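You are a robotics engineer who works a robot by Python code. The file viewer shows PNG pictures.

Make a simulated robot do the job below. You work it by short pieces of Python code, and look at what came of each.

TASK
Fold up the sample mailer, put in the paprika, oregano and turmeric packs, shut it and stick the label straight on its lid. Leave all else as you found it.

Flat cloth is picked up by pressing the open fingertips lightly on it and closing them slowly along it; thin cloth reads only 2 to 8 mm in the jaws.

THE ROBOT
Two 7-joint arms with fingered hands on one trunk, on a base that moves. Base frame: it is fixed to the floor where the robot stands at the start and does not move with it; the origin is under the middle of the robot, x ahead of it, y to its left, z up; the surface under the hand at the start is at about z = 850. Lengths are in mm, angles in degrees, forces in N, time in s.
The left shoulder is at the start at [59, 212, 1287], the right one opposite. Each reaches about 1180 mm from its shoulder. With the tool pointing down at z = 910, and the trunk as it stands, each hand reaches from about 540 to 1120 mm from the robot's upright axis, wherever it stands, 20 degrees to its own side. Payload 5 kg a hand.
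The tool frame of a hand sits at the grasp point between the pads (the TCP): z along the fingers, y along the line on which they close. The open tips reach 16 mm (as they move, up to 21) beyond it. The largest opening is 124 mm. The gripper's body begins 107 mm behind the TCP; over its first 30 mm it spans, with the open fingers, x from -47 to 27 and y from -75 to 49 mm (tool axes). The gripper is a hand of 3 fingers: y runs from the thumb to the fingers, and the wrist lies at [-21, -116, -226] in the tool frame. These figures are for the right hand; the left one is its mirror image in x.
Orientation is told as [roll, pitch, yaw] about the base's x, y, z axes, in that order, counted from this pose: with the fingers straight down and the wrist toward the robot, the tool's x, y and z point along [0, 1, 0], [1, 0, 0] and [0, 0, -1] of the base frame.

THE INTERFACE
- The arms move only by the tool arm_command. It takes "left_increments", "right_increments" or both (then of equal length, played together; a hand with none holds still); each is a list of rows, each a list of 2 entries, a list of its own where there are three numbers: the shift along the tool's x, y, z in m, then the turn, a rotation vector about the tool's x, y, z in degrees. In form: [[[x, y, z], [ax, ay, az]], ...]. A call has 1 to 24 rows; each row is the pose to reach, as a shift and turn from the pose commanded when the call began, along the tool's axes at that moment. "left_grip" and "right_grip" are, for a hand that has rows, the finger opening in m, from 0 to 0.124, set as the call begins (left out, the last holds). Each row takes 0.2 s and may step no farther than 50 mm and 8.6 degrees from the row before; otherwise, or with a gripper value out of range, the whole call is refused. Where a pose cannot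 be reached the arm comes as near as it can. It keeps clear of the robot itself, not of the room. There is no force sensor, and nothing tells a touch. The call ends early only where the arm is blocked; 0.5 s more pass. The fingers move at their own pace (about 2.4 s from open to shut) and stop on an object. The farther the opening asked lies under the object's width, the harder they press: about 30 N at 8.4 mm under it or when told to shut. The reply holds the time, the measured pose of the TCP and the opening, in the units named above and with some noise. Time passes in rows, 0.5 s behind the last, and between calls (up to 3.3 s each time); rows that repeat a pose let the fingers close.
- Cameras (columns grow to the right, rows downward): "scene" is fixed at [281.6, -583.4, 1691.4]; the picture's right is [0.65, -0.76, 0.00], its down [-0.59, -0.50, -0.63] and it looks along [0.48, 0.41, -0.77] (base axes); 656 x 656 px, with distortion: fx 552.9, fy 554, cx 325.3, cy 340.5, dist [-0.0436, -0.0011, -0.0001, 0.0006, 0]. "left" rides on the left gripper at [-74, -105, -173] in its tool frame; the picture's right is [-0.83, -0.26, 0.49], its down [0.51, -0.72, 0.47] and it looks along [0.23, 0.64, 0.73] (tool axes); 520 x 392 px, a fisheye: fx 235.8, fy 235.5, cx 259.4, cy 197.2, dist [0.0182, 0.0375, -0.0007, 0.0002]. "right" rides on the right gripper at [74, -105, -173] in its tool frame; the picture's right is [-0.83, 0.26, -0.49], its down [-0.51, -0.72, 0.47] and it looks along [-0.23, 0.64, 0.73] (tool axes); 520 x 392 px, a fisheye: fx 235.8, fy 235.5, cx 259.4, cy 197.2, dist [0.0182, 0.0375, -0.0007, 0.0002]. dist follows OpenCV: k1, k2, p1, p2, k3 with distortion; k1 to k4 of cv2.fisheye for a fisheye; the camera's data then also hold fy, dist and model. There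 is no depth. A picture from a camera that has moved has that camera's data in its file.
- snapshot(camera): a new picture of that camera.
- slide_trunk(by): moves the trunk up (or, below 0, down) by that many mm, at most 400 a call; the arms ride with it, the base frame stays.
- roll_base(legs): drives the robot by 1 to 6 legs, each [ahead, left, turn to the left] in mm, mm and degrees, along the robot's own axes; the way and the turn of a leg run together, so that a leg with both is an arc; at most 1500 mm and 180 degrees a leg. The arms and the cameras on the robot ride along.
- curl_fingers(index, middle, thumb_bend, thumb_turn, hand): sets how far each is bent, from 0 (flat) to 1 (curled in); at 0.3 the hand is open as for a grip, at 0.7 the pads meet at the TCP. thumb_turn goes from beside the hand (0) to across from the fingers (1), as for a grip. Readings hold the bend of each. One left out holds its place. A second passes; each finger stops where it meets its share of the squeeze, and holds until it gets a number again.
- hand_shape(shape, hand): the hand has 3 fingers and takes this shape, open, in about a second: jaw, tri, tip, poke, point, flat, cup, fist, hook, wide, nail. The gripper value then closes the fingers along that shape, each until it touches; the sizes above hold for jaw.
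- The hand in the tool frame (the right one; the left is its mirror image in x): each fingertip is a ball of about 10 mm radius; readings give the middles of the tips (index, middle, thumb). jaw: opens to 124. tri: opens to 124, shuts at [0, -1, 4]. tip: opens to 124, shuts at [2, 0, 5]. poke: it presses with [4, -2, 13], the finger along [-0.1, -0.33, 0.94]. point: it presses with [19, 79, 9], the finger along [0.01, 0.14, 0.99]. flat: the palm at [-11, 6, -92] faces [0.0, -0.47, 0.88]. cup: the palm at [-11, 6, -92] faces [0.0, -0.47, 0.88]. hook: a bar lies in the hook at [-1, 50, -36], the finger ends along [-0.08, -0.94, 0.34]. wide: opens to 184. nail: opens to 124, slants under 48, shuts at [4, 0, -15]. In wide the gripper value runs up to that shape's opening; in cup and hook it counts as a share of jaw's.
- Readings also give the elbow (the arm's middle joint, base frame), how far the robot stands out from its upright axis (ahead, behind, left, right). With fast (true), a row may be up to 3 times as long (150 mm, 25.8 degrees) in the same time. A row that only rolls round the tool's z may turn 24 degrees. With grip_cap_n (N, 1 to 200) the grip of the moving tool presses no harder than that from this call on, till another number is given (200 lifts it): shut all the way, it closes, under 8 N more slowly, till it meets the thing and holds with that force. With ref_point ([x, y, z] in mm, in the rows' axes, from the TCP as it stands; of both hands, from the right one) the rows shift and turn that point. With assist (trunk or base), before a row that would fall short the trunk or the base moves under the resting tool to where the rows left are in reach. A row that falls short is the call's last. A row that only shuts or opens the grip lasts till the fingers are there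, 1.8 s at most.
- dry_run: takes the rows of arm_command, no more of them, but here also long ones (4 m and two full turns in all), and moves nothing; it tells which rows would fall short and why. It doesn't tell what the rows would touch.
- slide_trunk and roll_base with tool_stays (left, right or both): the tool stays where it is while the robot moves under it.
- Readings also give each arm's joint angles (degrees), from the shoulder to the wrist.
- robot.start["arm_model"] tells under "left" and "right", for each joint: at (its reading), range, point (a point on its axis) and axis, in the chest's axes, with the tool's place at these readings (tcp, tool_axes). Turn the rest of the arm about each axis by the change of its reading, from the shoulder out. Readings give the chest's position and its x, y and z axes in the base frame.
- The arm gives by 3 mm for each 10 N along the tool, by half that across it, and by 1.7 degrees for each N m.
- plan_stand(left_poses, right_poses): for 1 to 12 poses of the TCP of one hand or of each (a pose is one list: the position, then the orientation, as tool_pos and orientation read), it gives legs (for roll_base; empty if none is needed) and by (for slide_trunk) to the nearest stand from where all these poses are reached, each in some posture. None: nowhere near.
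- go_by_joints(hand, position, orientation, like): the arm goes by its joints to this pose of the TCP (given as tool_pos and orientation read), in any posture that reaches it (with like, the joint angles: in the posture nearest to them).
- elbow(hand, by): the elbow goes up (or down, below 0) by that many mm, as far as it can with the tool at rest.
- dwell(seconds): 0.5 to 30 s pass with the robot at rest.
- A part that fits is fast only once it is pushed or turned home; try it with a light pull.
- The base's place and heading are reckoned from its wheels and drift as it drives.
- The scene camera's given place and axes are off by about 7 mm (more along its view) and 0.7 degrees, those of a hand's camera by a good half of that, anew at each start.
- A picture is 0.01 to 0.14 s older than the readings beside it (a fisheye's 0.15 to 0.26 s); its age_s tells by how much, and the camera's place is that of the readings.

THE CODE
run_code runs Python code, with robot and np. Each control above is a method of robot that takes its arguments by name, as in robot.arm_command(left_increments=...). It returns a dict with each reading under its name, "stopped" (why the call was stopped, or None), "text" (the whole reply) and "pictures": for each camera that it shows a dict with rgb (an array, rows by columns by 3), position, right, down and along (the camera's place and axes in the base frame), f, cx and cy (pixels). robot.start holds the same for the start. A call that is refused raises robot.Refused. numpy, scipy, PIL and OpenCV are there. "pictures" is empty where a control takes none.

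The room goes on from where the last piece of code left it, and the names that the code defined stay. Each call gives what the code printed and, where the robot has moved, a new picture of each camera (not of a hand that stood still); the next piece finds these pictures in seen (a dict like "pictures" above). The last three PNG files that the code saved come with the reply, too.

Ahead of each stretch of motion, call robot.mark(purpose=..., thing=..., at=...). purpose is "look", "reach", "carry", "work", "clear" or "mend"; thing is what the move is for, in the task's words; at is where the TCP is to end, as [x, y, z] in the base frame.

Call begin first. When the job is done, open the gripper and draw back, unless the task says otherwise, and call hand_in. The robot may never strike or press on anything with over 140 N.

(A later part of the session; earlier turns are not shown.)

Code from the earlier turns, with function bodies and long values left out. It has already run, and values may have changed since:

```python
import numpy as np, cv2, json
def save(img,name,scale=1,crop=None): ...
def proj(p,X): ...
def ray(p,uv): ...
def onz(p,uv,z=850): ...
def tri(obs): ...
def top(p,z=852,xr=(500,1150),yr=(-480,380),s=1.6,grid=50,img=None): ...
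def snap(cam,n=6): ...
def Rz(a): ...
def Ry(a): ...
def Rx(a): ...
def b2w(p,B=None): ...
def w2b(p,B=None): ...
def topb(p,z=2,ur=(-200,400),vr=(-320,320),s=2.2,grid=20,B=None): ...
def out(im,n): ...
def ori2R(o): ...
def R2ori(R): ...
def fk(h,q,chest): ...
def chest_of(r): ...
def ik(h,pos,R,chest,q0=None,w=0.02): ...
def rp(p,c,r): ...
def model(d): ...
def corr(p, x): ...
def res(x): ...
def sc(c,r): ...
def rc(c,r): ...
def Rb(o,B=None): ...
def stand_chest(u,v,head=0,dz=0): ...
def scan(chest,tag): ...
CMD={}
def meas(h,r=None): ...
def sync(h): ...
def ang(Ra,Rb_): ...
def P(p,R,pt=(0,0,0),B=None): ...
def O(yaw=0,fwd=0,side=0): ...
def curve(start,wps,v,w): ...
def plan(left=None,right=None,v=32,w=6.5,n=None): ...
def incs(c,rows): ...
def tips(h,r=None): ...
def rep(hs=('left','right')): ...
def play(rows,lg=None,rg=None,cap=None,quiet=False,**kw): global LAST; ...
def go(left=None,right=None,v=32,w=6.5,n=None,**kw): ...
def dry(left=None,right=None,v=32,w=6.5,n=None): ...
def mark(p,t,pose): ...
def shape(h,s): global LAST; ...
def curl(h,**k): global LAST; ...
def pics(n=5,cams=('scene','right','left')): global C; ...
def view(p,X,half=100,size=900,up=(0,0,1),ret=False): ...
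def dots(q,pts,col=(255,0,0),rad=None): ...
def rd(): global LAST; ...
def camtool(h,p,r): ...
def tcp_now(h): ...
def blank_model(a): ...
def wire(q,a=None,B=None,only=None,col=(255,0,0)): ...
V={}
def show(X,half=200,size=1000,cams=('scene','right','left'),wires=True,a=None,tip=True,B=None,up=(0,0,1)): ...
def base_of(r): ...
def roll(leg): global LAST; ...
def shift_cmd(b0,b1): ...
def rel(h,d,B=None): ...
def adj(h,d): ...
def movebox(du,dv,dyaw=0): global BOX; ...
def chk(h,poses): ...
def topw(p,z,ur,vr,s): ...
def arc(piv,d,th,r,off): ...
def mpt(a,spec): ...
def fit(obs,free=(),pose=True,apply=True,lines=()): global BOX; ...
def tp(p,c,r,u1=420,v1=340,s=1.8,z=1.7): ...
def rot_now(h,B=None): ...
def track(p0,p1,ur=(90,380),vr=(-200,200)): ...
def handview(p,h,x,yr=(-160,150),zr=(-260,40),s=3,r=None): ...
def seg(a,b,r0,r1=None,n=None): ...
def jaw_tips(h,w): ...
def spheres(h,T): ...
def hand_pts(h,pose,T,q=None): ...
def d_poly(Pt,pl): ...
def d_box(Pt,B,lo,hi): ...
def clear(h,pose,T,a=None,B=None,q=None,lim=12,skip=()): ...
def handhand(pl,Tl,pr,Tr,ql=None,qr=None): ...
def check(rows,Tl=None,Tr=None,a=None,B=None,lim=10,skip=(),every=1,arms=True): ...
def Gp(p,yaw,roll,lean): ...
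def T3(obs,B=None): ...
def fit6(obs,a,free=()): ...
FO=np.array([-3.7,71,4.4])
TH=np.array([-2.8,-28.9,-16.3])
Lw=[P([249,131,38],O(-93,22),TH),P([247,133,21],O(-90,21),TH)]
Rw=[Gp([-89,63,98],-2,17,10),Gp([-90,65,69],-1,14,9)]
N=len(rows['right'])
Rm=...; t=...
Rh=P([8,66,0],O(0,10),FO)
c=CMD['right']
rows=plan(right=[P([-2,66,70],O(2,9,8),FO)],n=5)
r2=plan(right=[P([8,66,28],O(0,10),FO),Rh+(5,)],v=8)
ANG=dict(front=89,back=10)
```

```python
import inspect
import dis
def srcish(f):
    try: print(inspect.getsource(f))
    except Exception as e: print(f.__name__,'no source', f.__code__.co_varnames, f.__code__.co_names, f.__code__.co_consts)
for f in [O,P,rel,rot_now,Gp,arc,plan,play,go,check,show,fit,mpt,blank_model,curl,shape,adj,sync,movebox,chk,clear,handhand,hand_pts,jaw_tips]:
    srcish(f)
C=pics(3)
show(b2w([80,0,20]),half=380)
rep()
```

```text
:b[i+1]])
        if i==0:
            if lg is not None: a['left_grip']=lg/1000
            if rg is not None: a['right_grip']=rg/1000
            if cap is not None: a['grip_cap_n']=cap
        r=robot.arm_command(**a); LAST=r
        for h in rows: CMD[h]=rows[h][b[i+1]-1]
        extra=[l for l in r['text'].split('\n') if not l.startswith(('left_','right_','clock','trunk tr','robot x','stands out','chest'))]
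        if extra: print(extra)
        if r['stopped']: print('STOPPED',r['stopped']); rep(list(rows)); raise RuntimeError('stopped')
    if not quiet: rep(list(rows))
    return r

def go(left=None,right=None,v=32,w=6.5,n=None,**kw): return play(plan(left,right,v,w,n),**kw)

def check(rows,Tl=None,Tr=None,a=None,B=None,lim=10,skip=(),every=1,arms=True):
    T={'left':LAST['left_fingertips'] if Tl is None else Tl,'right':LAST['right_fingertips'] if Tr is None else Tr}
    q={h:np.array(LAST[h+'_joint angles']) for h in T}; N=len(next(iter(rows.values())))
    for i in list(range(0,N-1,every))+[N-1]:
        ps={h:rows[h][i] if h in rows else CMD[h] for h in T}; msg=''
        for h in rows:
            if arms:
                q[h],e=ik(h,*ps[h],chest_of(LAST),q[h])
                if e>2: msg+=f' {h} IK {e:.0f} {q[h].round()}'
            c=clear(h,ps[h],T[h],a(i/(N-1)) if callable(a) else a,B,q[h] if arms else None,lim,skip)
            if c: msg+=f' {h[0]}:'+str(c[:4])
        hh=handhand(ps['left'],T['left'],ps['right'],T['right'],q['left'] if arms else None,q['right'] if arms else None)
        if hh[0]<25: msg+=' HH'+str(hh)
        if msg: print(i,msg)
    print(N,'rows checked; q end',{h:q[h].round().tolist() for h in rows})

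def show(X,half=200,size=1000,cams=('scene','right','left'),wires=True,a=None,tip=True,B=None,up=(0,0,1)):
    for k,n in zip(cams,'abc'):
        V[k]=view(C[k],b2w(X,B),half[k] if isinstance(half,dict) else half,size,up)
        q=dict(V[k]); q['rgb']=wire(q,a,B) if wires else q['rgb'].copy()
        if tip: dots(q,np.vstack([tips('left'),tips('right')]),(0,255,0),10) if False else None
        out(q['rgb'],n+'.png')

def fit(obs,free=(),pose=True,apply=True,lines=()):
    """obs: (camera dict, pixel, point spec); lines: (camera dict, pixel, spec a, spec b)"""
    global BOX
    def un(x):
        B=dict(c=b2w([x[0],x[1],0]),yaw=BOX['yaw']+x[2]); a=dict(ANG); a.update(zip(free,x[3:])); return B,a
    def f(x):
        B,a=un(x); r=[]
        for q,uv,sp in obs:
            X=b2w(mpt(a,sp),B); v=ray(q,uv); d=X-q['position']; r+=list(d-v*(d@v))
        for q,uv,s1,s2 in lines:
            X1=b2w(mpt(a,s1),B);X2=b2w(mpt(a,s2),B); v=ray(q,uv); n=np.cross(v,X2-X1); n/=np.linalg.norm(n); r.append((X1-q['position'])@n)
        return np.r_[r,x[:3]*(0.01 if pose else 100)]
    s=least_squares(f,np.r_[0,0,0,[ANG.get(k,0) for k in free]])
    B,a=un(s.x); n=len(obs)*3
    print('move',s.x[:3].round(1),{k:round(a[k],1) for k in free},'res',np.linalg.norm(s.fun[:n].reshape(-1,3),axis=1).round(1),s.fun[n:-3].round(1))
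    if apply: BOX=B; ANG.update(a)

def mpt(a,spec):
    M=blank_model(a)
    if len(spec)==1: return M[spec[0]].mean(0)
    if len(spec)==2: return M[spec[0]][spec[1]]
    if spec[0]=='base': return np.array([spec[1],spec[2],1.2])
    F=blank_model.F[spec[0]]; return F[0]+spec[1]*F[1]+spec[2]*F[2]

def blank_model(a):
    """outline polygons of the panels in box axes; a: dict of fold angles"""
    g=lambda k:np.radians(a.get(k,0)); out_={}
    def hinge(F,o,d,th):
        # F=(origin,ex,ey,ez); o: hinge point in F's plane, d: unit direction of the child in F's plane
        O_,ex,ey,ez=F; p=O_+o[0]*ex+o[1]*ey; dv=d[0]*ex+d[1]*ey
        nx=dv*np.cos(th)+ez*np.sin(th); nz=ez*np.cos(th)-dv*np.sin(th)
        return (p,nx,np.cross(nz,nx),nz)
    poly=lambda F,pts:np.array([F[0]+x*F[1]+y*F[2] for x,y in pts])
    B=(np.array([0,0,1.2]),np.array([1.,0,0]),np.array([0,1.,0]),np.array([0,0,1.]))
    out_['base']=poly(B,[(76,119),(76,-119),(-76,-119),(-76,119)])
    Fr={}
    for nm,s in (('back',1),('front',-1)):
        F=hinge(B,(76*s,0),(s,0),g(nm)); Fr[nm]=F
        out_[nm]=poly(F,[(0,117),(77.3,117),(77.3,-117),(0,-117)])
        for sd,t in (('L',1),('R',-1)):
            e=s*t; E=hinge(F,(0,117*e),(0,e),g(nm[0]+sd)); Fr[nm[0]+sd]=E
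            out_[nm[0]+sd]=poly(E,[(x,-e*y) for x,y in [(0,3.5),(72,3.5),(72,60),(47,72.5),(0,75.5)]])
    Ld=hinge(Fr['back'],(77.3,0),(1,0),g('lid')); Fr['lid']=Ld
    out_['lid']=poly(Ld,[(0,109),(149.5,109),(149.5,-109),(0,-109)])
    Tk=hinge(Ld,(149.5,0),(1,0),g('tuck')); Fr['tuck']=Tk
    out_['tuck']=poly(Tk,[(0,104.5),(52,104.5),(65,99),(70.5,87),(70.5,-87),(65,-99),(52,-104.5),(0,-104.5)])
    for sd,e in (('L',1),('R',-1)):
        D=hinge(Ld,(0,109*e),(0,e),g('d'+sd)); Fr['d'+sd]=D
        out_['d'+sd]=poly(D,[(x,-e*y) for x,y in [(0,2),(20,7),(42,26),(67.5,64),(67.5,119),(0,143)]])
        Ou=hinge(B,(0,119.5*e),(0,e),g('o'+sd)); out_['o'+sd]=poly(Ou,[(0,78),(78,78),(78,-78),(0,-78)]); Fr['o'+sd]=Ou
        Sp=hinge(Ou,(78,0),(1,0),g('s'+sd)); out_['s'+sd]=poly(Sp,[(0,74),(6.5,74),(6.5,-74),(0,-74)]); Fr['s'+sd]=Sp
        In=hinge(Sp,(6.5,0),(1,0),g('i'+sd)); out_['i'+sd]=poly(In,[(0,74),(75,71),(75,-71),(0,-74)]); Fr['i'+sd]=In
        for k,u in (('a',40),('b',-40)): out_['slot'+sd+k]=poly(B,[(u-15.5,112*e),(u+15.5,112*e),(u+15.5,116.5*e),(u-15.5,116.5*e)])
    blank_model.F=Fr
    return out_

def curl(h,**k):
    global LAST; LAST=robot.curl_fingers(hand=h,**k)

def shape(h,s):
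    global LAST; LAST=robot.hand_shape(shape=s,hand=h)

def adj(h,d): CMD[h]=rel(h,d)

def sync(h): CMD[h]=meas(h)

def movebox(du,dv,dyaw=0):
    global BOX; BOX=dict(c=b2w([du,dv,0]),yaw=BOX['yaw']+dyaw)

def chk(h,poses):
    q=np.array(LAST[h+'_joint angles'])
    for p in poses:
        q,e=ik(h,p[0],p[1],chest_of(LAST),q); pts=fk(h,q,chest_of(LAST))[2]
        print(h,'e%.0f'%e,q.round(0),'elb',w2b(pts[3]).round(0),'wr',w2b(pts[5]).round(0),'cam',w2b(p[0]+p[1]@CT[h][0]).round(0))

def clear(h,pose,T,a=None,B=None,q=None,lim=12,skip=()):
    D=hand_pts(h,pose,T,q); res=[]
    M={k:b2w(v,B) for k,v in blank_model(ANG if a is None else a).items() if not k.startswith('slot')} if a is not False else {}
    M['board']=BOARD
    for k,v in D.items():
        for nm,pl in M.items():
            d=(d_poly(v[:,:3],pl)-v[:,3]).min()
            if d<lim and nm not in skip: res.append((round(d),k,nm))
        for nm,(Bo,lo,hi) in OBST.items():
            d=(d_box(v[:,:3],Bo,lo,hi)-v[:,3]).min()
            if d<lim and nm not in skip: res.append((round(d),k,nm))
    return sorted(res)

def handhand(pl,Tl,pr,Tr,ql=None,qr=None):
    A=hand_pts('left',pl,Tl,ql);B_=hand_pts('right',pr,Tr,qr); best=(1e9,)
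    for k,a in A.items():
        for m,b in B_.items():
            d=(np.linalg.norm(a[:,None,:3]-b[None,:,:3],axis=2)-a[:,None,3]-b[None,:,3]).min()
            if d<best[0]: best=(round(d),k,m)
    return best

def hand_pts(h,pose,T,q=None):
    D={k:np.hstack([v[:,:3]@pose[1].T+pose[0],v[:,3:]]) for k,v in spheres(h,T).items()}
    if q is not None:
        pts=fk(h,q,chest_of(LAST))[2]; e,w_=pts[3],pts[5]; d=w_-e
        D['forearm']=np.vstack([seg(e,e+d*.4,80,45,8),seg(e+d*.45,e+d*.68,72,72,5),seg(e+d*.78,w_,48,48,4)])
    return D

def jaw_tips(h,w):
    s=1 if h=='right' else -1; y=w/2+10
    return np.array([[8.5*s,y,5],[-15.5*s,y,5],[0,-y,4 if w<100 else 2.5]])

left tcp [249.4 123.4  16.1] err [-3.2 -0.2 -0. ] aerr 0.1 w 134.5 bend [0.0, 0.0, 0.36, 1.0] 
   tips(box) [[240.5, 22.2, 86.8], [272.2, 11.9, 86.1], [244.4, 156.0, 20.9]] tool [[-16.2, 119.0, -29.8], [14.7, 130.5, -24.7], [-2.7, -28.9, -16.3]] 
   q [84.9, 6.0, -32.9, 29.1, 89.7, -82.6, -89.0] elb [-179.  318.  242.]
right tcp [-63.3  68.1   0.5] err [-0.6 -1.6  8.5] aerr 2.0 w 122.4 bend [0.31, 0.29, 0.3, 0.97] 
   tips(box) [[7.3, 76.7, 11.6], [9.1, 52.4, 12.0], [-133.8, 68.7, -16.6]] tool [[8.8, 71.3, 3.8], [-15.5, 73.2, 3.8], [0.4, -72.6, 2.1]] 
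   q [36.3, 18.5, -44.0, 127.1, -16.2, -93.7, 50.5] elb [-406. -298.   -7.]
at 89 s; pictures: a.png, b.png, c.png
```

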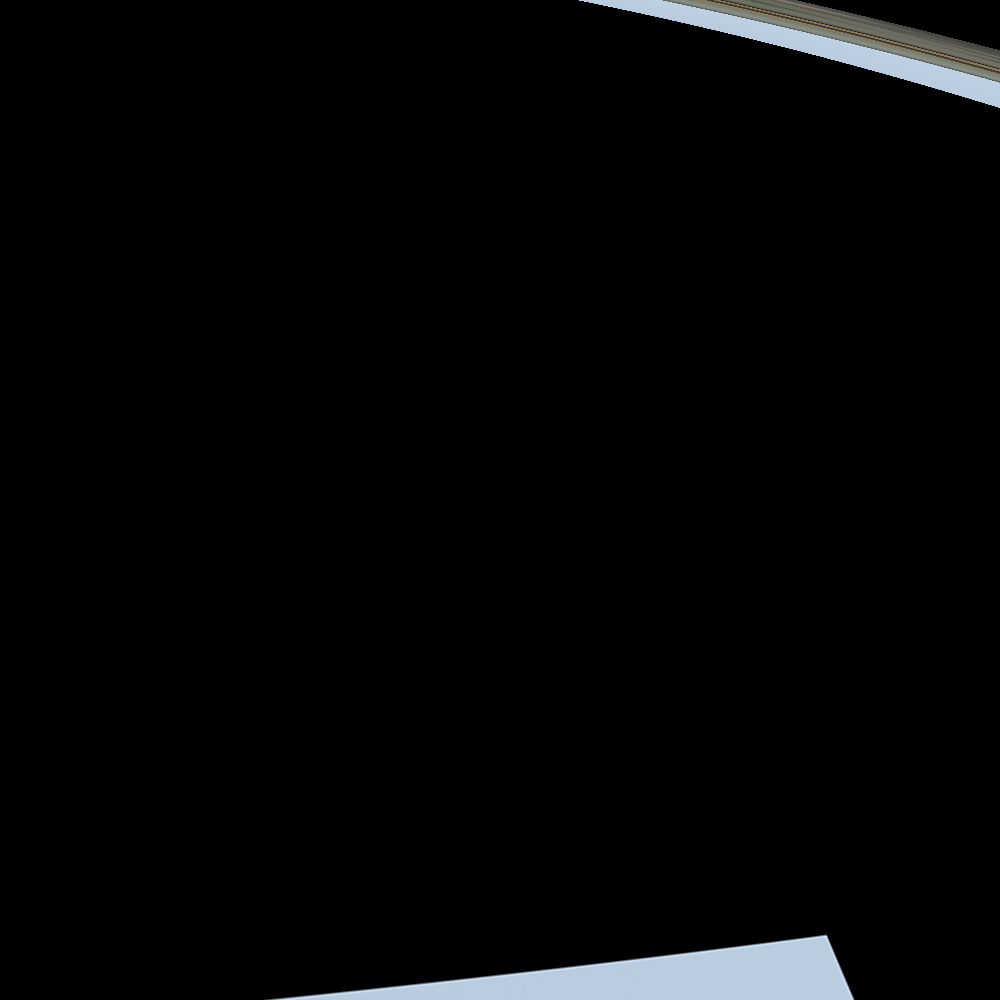

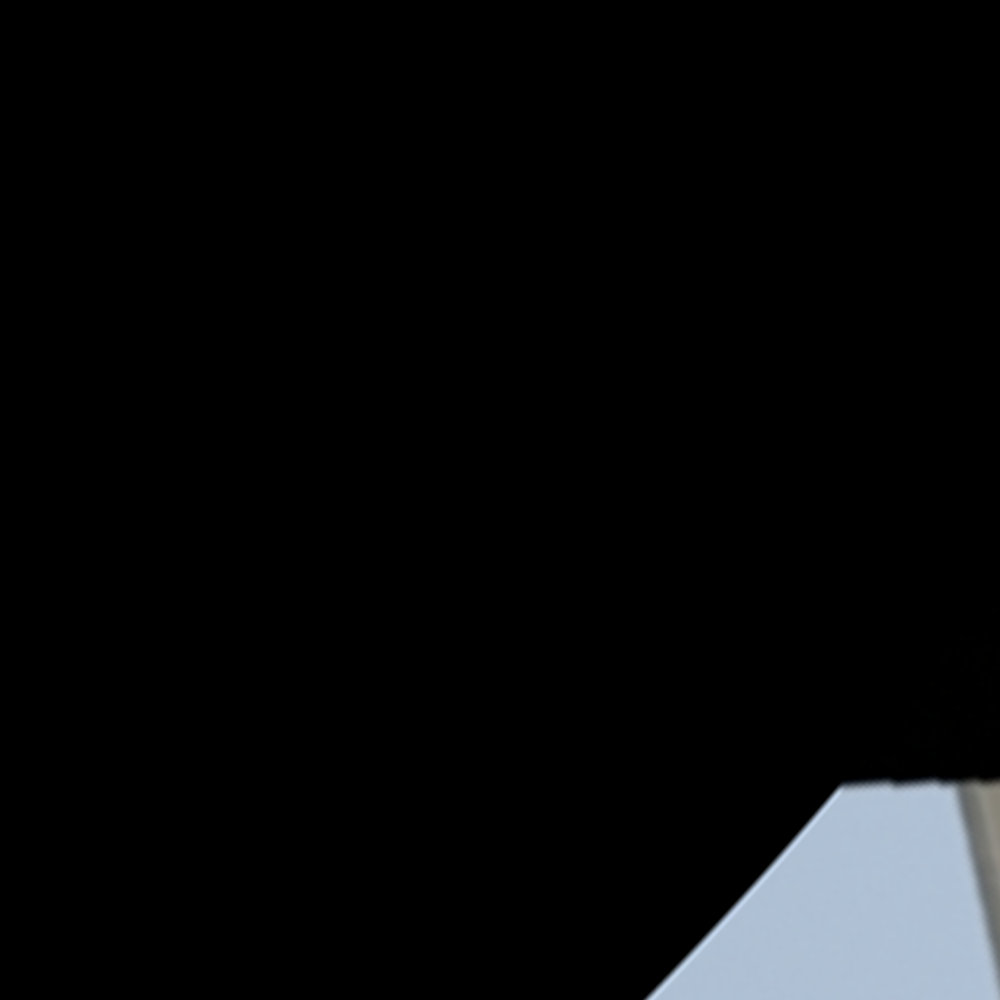

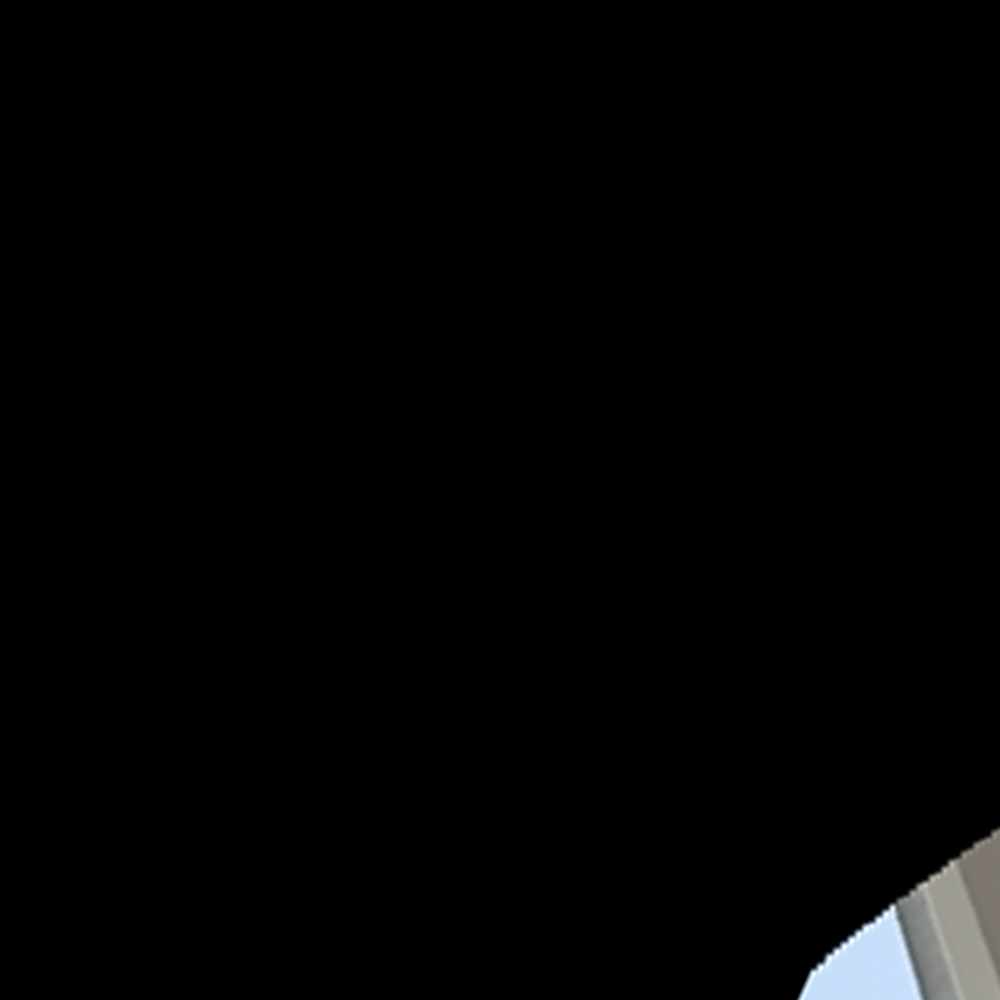

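```python
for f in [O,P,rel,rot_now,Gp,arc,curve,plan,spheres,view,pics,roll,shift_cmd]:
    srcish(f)
show([80,0,20],half=380)
```

```text
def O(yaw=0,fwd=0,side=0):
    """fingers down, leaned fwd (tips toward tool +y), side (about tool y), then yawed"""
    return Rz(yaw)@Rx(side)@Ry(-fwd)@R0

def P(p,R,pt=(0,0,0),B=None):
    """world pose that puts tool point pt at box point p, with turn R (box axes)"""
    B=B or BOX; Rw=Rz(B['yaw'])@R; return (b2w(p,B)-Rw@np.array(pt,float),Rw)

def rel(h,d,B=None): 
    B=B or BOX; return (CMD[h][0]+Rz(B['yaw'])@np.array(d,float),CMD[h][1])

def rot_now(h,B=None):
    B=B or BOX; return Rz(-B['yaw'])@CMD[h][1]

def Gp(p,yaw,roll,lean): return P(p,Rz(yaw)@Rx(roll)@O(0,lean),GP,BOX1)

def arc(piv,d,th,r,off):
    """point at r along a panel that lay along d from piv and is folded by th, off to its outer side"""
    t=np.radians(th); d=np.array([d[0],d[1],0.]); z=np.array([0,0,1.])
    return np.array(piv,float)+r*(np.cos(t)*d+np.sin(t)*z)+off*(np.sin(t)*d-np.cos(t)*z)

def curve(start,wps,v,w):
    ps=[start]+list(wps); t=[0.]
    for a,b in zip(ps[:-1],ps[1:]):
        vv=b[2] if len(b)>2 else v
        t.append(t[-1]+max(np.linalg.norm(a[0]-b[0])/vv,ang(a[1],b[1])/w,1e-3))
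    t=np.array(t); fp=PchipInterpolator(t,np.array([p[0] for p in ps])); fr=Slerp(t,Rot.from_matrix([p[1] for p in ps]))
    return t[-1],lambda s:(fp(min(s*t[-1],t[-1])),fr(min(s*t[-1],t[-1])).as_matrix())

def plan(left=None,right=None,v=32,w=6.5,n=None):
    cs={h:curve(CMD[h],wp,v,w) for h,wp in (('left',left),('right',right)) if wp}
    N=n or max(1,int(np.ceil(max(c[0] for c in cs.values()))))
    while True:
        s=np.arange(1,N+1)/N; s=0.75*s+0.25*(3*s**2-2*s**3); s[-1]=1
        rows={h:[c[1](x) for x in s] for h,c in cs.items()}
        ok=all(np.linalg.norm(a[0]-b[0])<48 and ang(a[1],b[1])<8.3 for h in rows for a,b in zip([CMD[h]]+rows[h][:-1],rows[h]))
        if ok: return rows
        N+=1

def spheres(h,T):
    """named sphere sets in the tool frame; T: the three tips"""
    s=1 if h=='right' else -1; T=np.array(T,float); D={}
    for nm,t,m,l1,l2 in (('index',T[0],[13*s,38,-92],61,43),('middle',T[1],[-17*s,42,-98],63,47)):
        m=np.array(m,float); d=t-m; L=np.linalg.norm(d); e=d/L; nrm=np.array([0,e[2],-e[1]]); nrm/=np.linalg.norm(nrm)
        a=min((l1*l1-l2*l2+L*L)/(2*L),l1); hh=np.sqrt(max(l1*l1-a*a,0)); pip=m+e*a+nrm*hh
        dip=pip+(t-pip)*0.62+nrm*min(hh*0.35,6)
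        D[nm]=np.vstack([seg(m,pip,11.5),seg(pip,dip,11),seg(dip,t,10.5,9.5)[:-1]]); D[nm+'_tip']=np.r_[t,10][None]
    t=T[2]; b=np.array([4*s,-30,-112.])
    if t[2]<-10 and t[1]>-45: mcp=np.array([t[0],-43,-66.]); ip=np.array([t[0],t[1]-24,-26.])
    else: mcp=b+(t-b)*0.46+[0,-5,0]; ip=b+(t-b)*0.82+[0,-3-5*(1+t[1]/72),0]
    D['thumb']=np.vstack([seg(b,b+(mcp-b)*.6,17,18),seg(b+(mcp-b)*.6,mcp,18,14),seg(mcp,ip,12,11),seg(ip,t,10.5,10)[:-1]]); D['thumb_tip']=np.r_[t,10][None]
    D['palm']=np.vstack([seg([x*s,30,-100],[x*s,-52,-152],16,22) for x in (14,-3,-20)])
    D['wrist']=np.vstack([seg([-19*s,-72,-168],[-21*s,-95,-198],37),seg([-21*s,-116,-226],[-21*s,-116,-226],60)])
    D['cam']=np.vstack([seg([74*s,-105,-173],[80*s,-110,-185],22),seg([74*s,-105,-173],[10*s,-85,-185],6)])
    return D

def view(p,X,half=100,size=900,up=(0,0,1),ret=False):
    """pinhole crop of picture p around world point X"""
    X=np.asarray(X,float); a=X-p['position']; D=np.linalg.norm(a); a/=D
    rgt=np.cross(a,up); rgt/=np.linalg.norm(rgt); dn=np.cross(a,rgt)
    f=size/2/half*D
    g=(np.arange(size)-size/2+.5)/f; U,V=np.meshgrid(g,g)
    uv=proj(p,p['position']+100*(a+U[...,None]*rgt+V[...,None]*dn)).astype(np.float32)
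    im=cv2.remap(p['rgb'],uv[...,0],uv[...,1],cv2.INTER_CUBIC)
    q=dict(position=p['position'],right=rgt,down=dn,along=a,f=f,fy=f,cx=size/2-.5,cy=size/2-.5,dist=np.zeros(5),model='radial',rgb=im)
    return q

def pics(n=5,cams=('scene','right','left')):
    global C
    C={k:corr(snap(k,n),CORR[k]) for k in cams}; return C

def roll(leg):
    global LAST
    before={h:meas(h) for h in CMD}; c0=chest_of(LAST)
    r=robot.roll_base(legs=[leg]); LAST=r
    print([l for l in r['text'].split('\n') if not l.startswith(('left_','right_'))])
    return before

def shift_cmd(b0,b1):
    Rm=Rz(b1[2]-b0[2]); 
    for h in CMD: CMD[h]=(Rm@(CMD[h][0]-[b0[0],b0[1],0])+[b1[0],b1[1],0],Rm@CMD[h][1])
at 89 s; pictures: a.png, b.png, c.png
```

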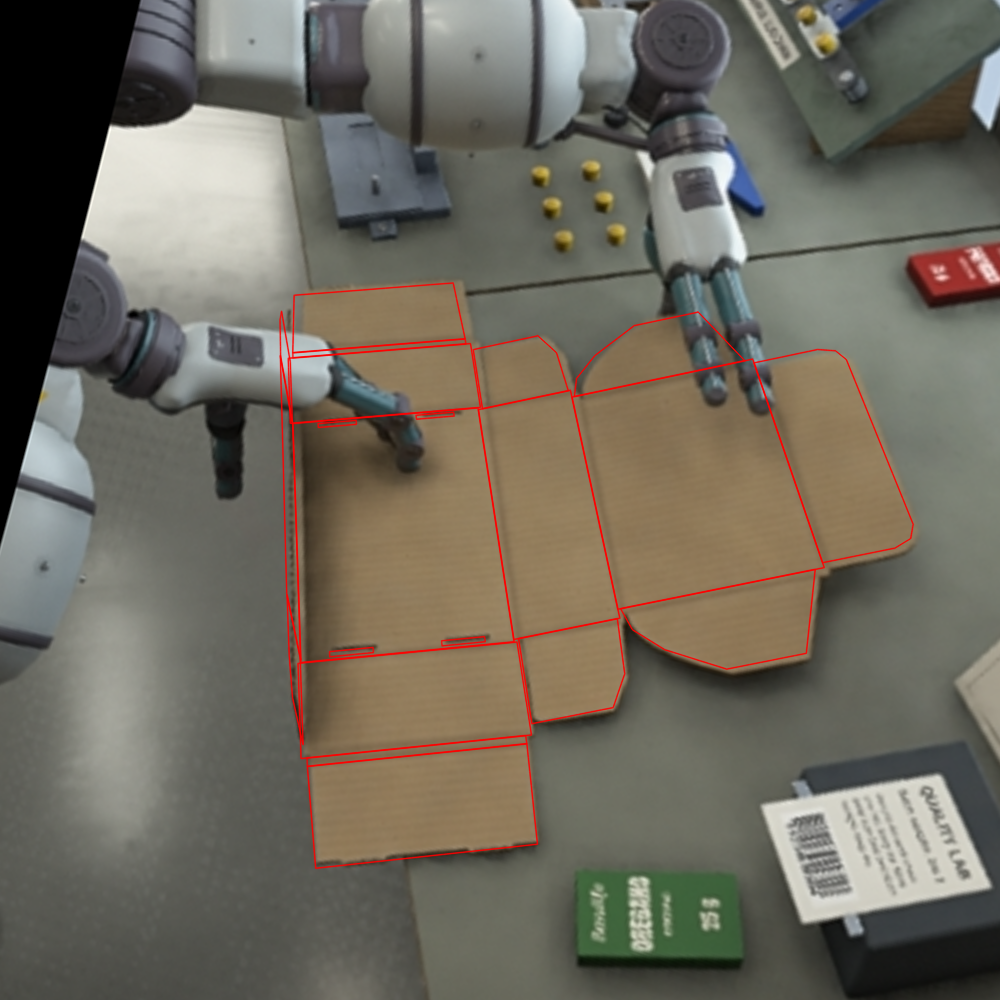

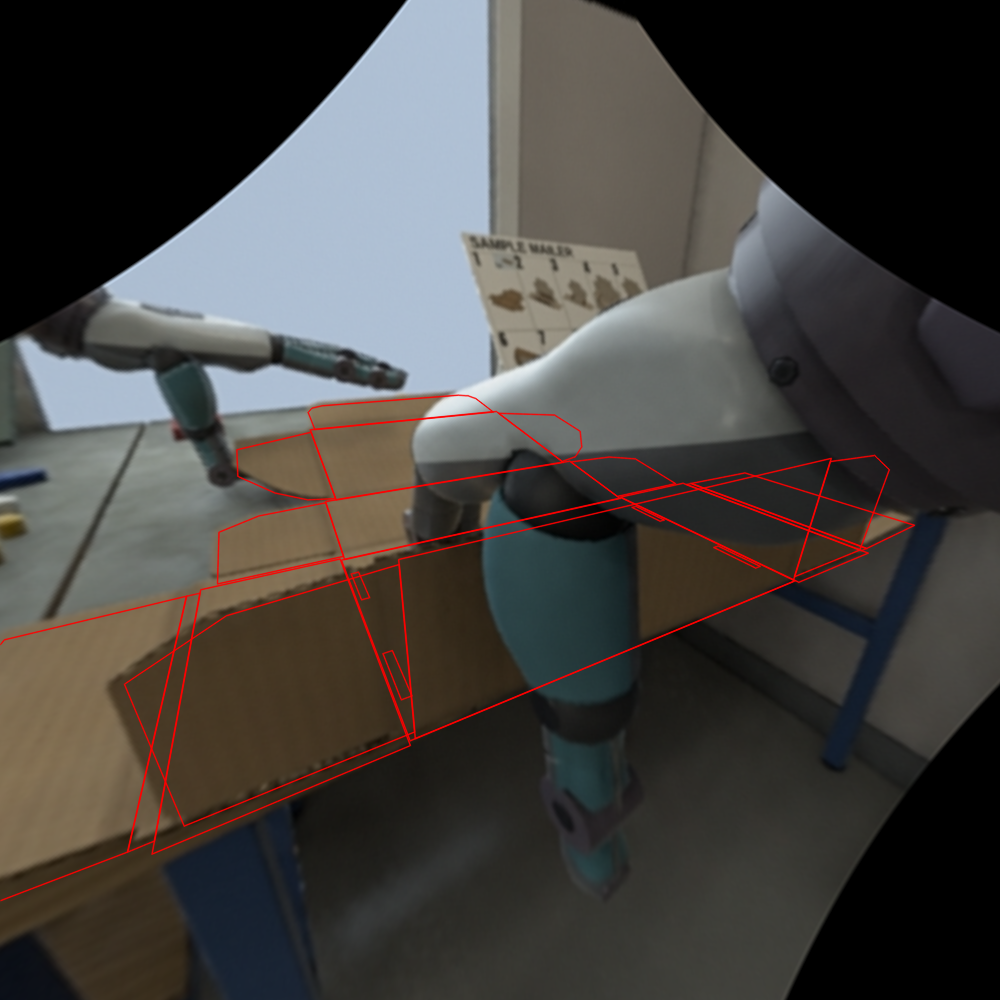

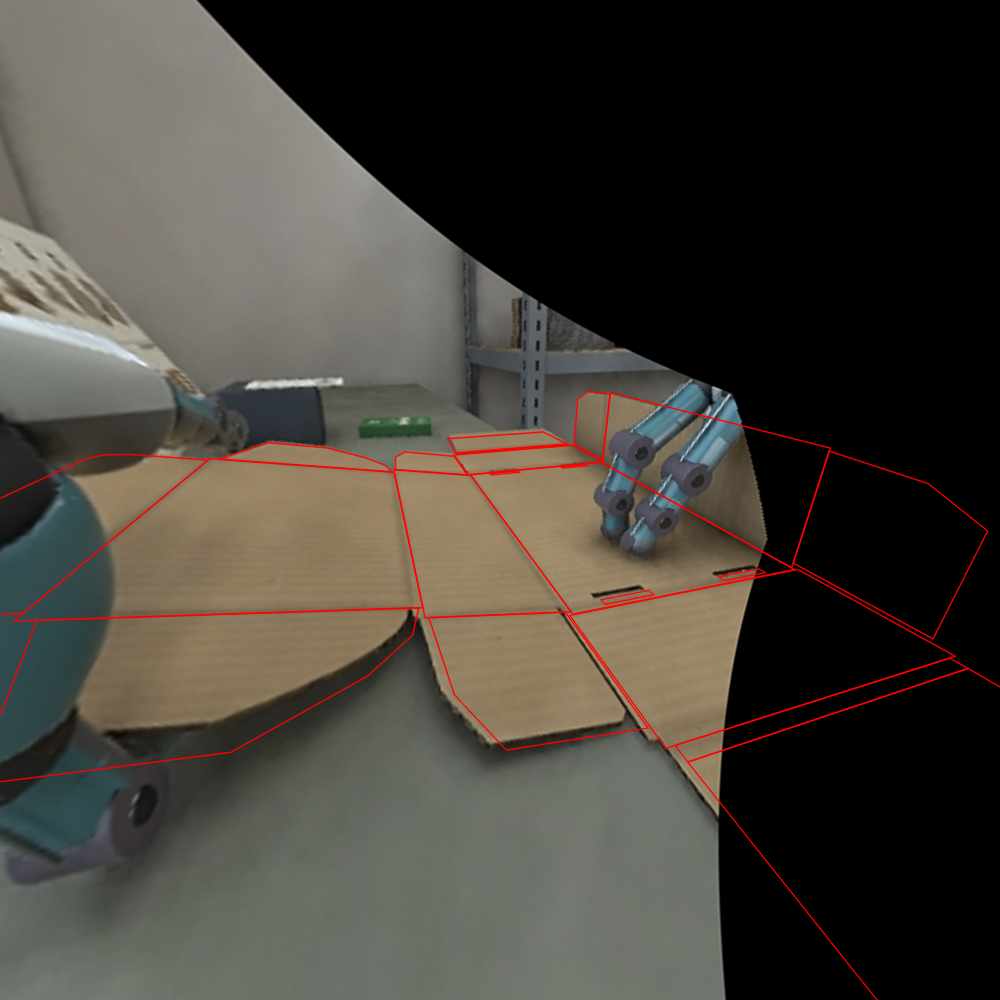

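```python
show([20,0,0],half=260,cams=('scene',),wires=False)
show([200,130,20],half=140,cams=('scene','left'),wires=False) if False else None
V1=view(C['left'],b2w([200,140,25]),120,1000); out(V1['rgb'],'b.png')
V2=view(C['right'],b2w([220,140,25]),120,1000); out(V2['rgb'],'c.png')
for sp in [('slotRa',),('slotRb',),('slotLa',),('slotLb',),('iL',2),('iR',1),('iL',1),('iR',2)]:
    print(sp,proj(V['scene'],b2w(mpt(ANG,sp))).round())
```

```text
('slotRa',) [549. 676.]
('slotRb',) [384. 681.]
('slotLa',) [528. 341.]
('slotLb',) [384. 344.]
('iL', 2) [567. 146.]
('iR', 1) [640. 982.]
('iL', 1) [332. 151.]
('iR', 2) [313. 992.]
at 89 s; pictures: a.png, b.png, c.png
```

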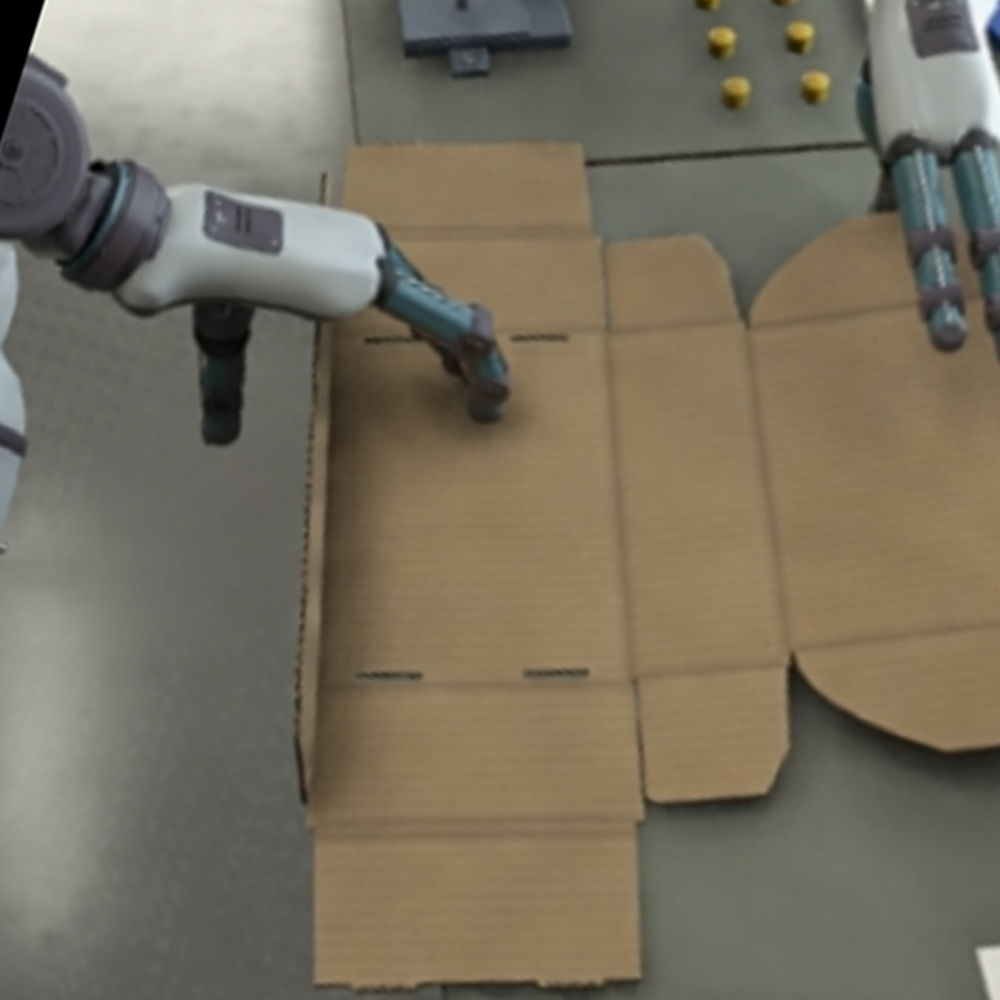

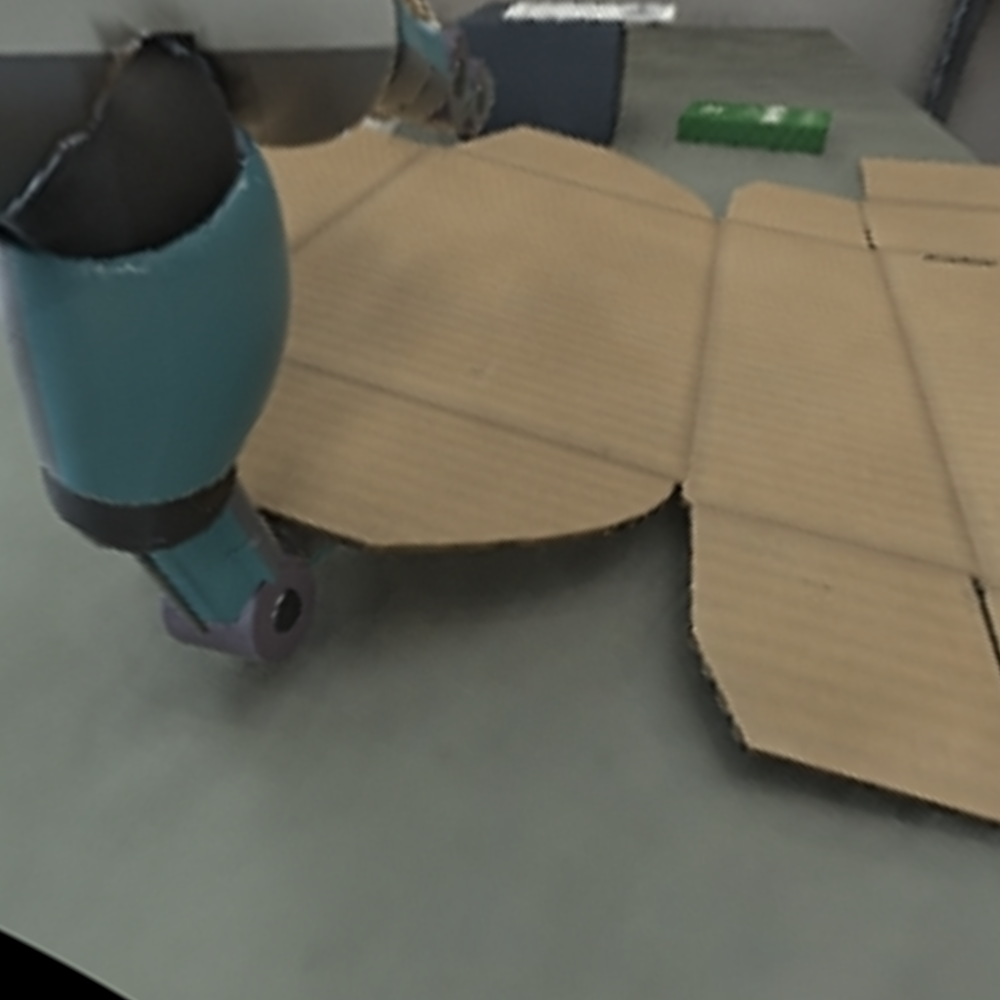

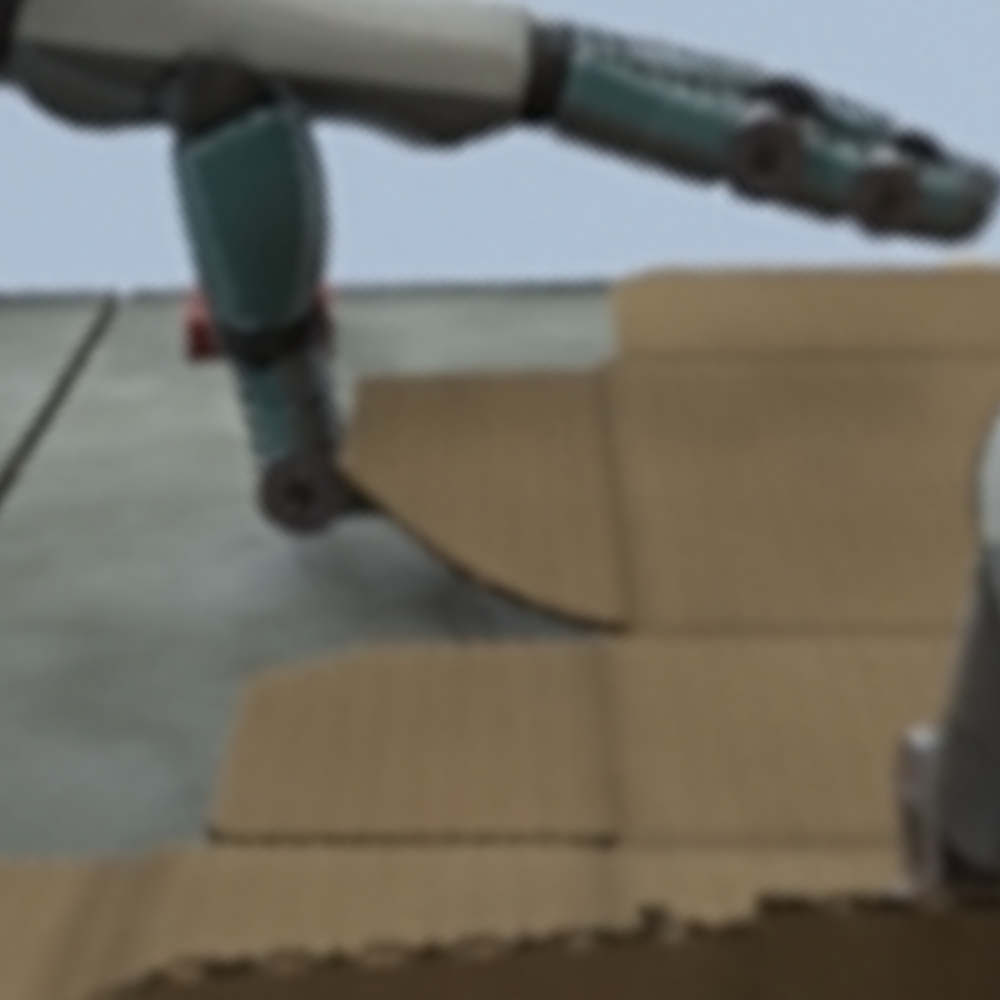

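```python
q=V['scene']
fit([(q,(556,673),('slotRa',)),(q,(389,676),('slotRb',)),(q,(539,338),('slotLa',)),(q,(583,145),('iL',2)),(q,(640,978),('iR',1)),(q,(347,146),('iL',1)),(q,(316,984),('iR',2))])
print(w2b(tips('left')).round(1),w2b(tips('right')).round(1))
print(R2ori(rot_now('left')) if False else '', w2b(CMD['left'][0]+CMD['left'][1]@TH))
def ab(th,r,v,off=0): return arc([76,v,1],(1,0),th,r,off)
Lw=[P(ab(th,r,v),Ry(-ph)@O(yw,ln),TH) for th,r,v,ph,yw,ln in [(20,167,153,6,-85,25),(40,166,151,16,-85,32),(60,165,150,27,-85,38),(80,164,150,40,-85,40),(100,163,150,53,-85,40),(118,162,150,64,-85,40)]]
chk('left',Lw)
rows=plan(left=Lw,v=24)
def af(s):
    th=8+110*s; k=min(th/60,1); return dict(front=89,back=th-14*k,lid=24*k,dL=20*k)
check(rows,a=af,every=2)
```

```text
move [ 4.8  2.5 -0.9] {} res [0.5 0.8 0.5 0.8 0.4 0.8 0.8] []
[[235.3  23.3  86.8]
 [267.2  13.5  86.1]
 [237.2 157.1  20.9]] [[   1.3   74.2   11.6]
 [   3.5   50.    12. ]
 [-139.7   64.2  -16.6]]
 [240.29215629 157.31337263  21.        ]
left e0 [ 80.  10. -30.  44.  92. -81. -86.] elb [-216.  341.  204.] wr [226. 322. 211.] cam [141. 281. 158.]
left e0 [ 72.  14. -25.  62.  96. -79. -87.] elb [-260.  372.  156.] wr [175. 337. 236.] cam [ 99. 291. 173.]
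left e0 [ 64.  16. -20.  76.  99. -77. -92.] elb [-306.  389.  112.] wr [114. 349. 246.] cam [ 50. 299. 174.]
left e0 [ 56.  18. -16.  90. 101. -75. -99.] elb [-362.  400.   72.] wr [ 42. 352. 247.] cam [ -5. 302. 163.]
left e0 [  47.   20.  -12.  102.  101.  -73. -109.] elb [-426.  402.   35.] wr [-32. 352. 230.] cam [-59. 302. 138.]
left e0 [  38.   19.   -9.  109.  102.  -72. -122.] elb [-489.  394.    7.] wr [-91. 352. 196.] cam [-100.  302.  100.]
0  l:[(-1, 'thumb', 'dL'), (0, 'thumb_tip', 'dL')]
2  l:[(-11, 'thumb', 'dL'), (-11, 'thumb_tip', 'dL')]
4  l:[(-7, 'thumb_tip', 'dL'), (-6, 'thumb', 'dL')]
6  l:[(-6, 'thumb_tip', 'dL'), (-3, 'thumb', 'dL')]
8  l:[(-7, 'thumb_tip', 'dL'), (-3, 'thumb', 'dL')]
10  l:[(-9, 'thumb_tip', 'dL'), (-6, 'thumb', 'dL')]
12  l:[(-7, 'thumb_tip', 'dL'), (-4, 'thumb', 'dL')]
14  l:[(-1, 'thumb_tip', 'dL'), (3, 'thumb', 'dL')]
15 rows checked; q end {'left': [38.0, 20.0, -9.0, 109.0, 102.0, -71.0, -122.0]}
at 89 s; pictures: none, as the robot has not moved
```

```python
print([j['range'] for j in robot.start['arm_model']['left']['joints']] if 'joints' in robot.start['arm_model']['left'] else robot.start['arm_model']['left'].keys())
rows=plan(left=Lw,v=20)
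N=len(rows['left'])
rows['right']=[rel('right',[0,0,-min(i+1,2)*1.25]) for i in range(N)]
mark('work','mailer back wall and lid',Lw[-1])
play(rows)
C=pics(3); ANG.update(back=104,lid=24,dL=20)
show([20,30,90],half=330)
```

```text
dict_keys(['at', 'range', 'point', 'axis', 'slides', 'tcp', 'tool_axes'])
["left joints allow a turn about the tool's z of: [190.0, -90.0]", "right joints allow a turn about the tool's z of: [70.0, -180.0]"]
left tcp [ -4.6 118.6 153.5] err [-1.5  0.9  1.7] aerr 0.3 w 135.5 bend [0.0, 0.0, 0.36, 1.0] 
   tips(box) [[-98.1, 45.0, 187.6], [-87.3, 35.6, 217.7], [0.3, 151.6, 146.5]] tool [[-16.2, 119.0, -29.8], [14.7, 130.5, -24.7], [-1.4, -30.3, -15.5]] 
   q [37.6, 20.7, -9.5, 109.2, 102.5, -70.4, -122.1] elb [-489.  405.   13.]
right tcp [-67.1  65.4  -0.7] err [ 1.4 -0.8  9.8] aerr 2.9 w 122.3 bend [0.31, 0.3, 0.3, 0.97] 
   tips(box) [[3.1, 75.0, 11.5], [4.5, 50.6, 10.3], [-137.4, 64.9, -19.0]] tool [[8.8, 71.3, 3.8], [-15.6, 72.1, 5.2], [0.4, -72.6, 2.1]] 
   q [36.2, 18.7, -44.2, 127.0, -16.9, -92.9, 50.7] elb [-409. -309.   -5.]
at 93 s; pictures: scene, left, a.png, b.png, c.png
```

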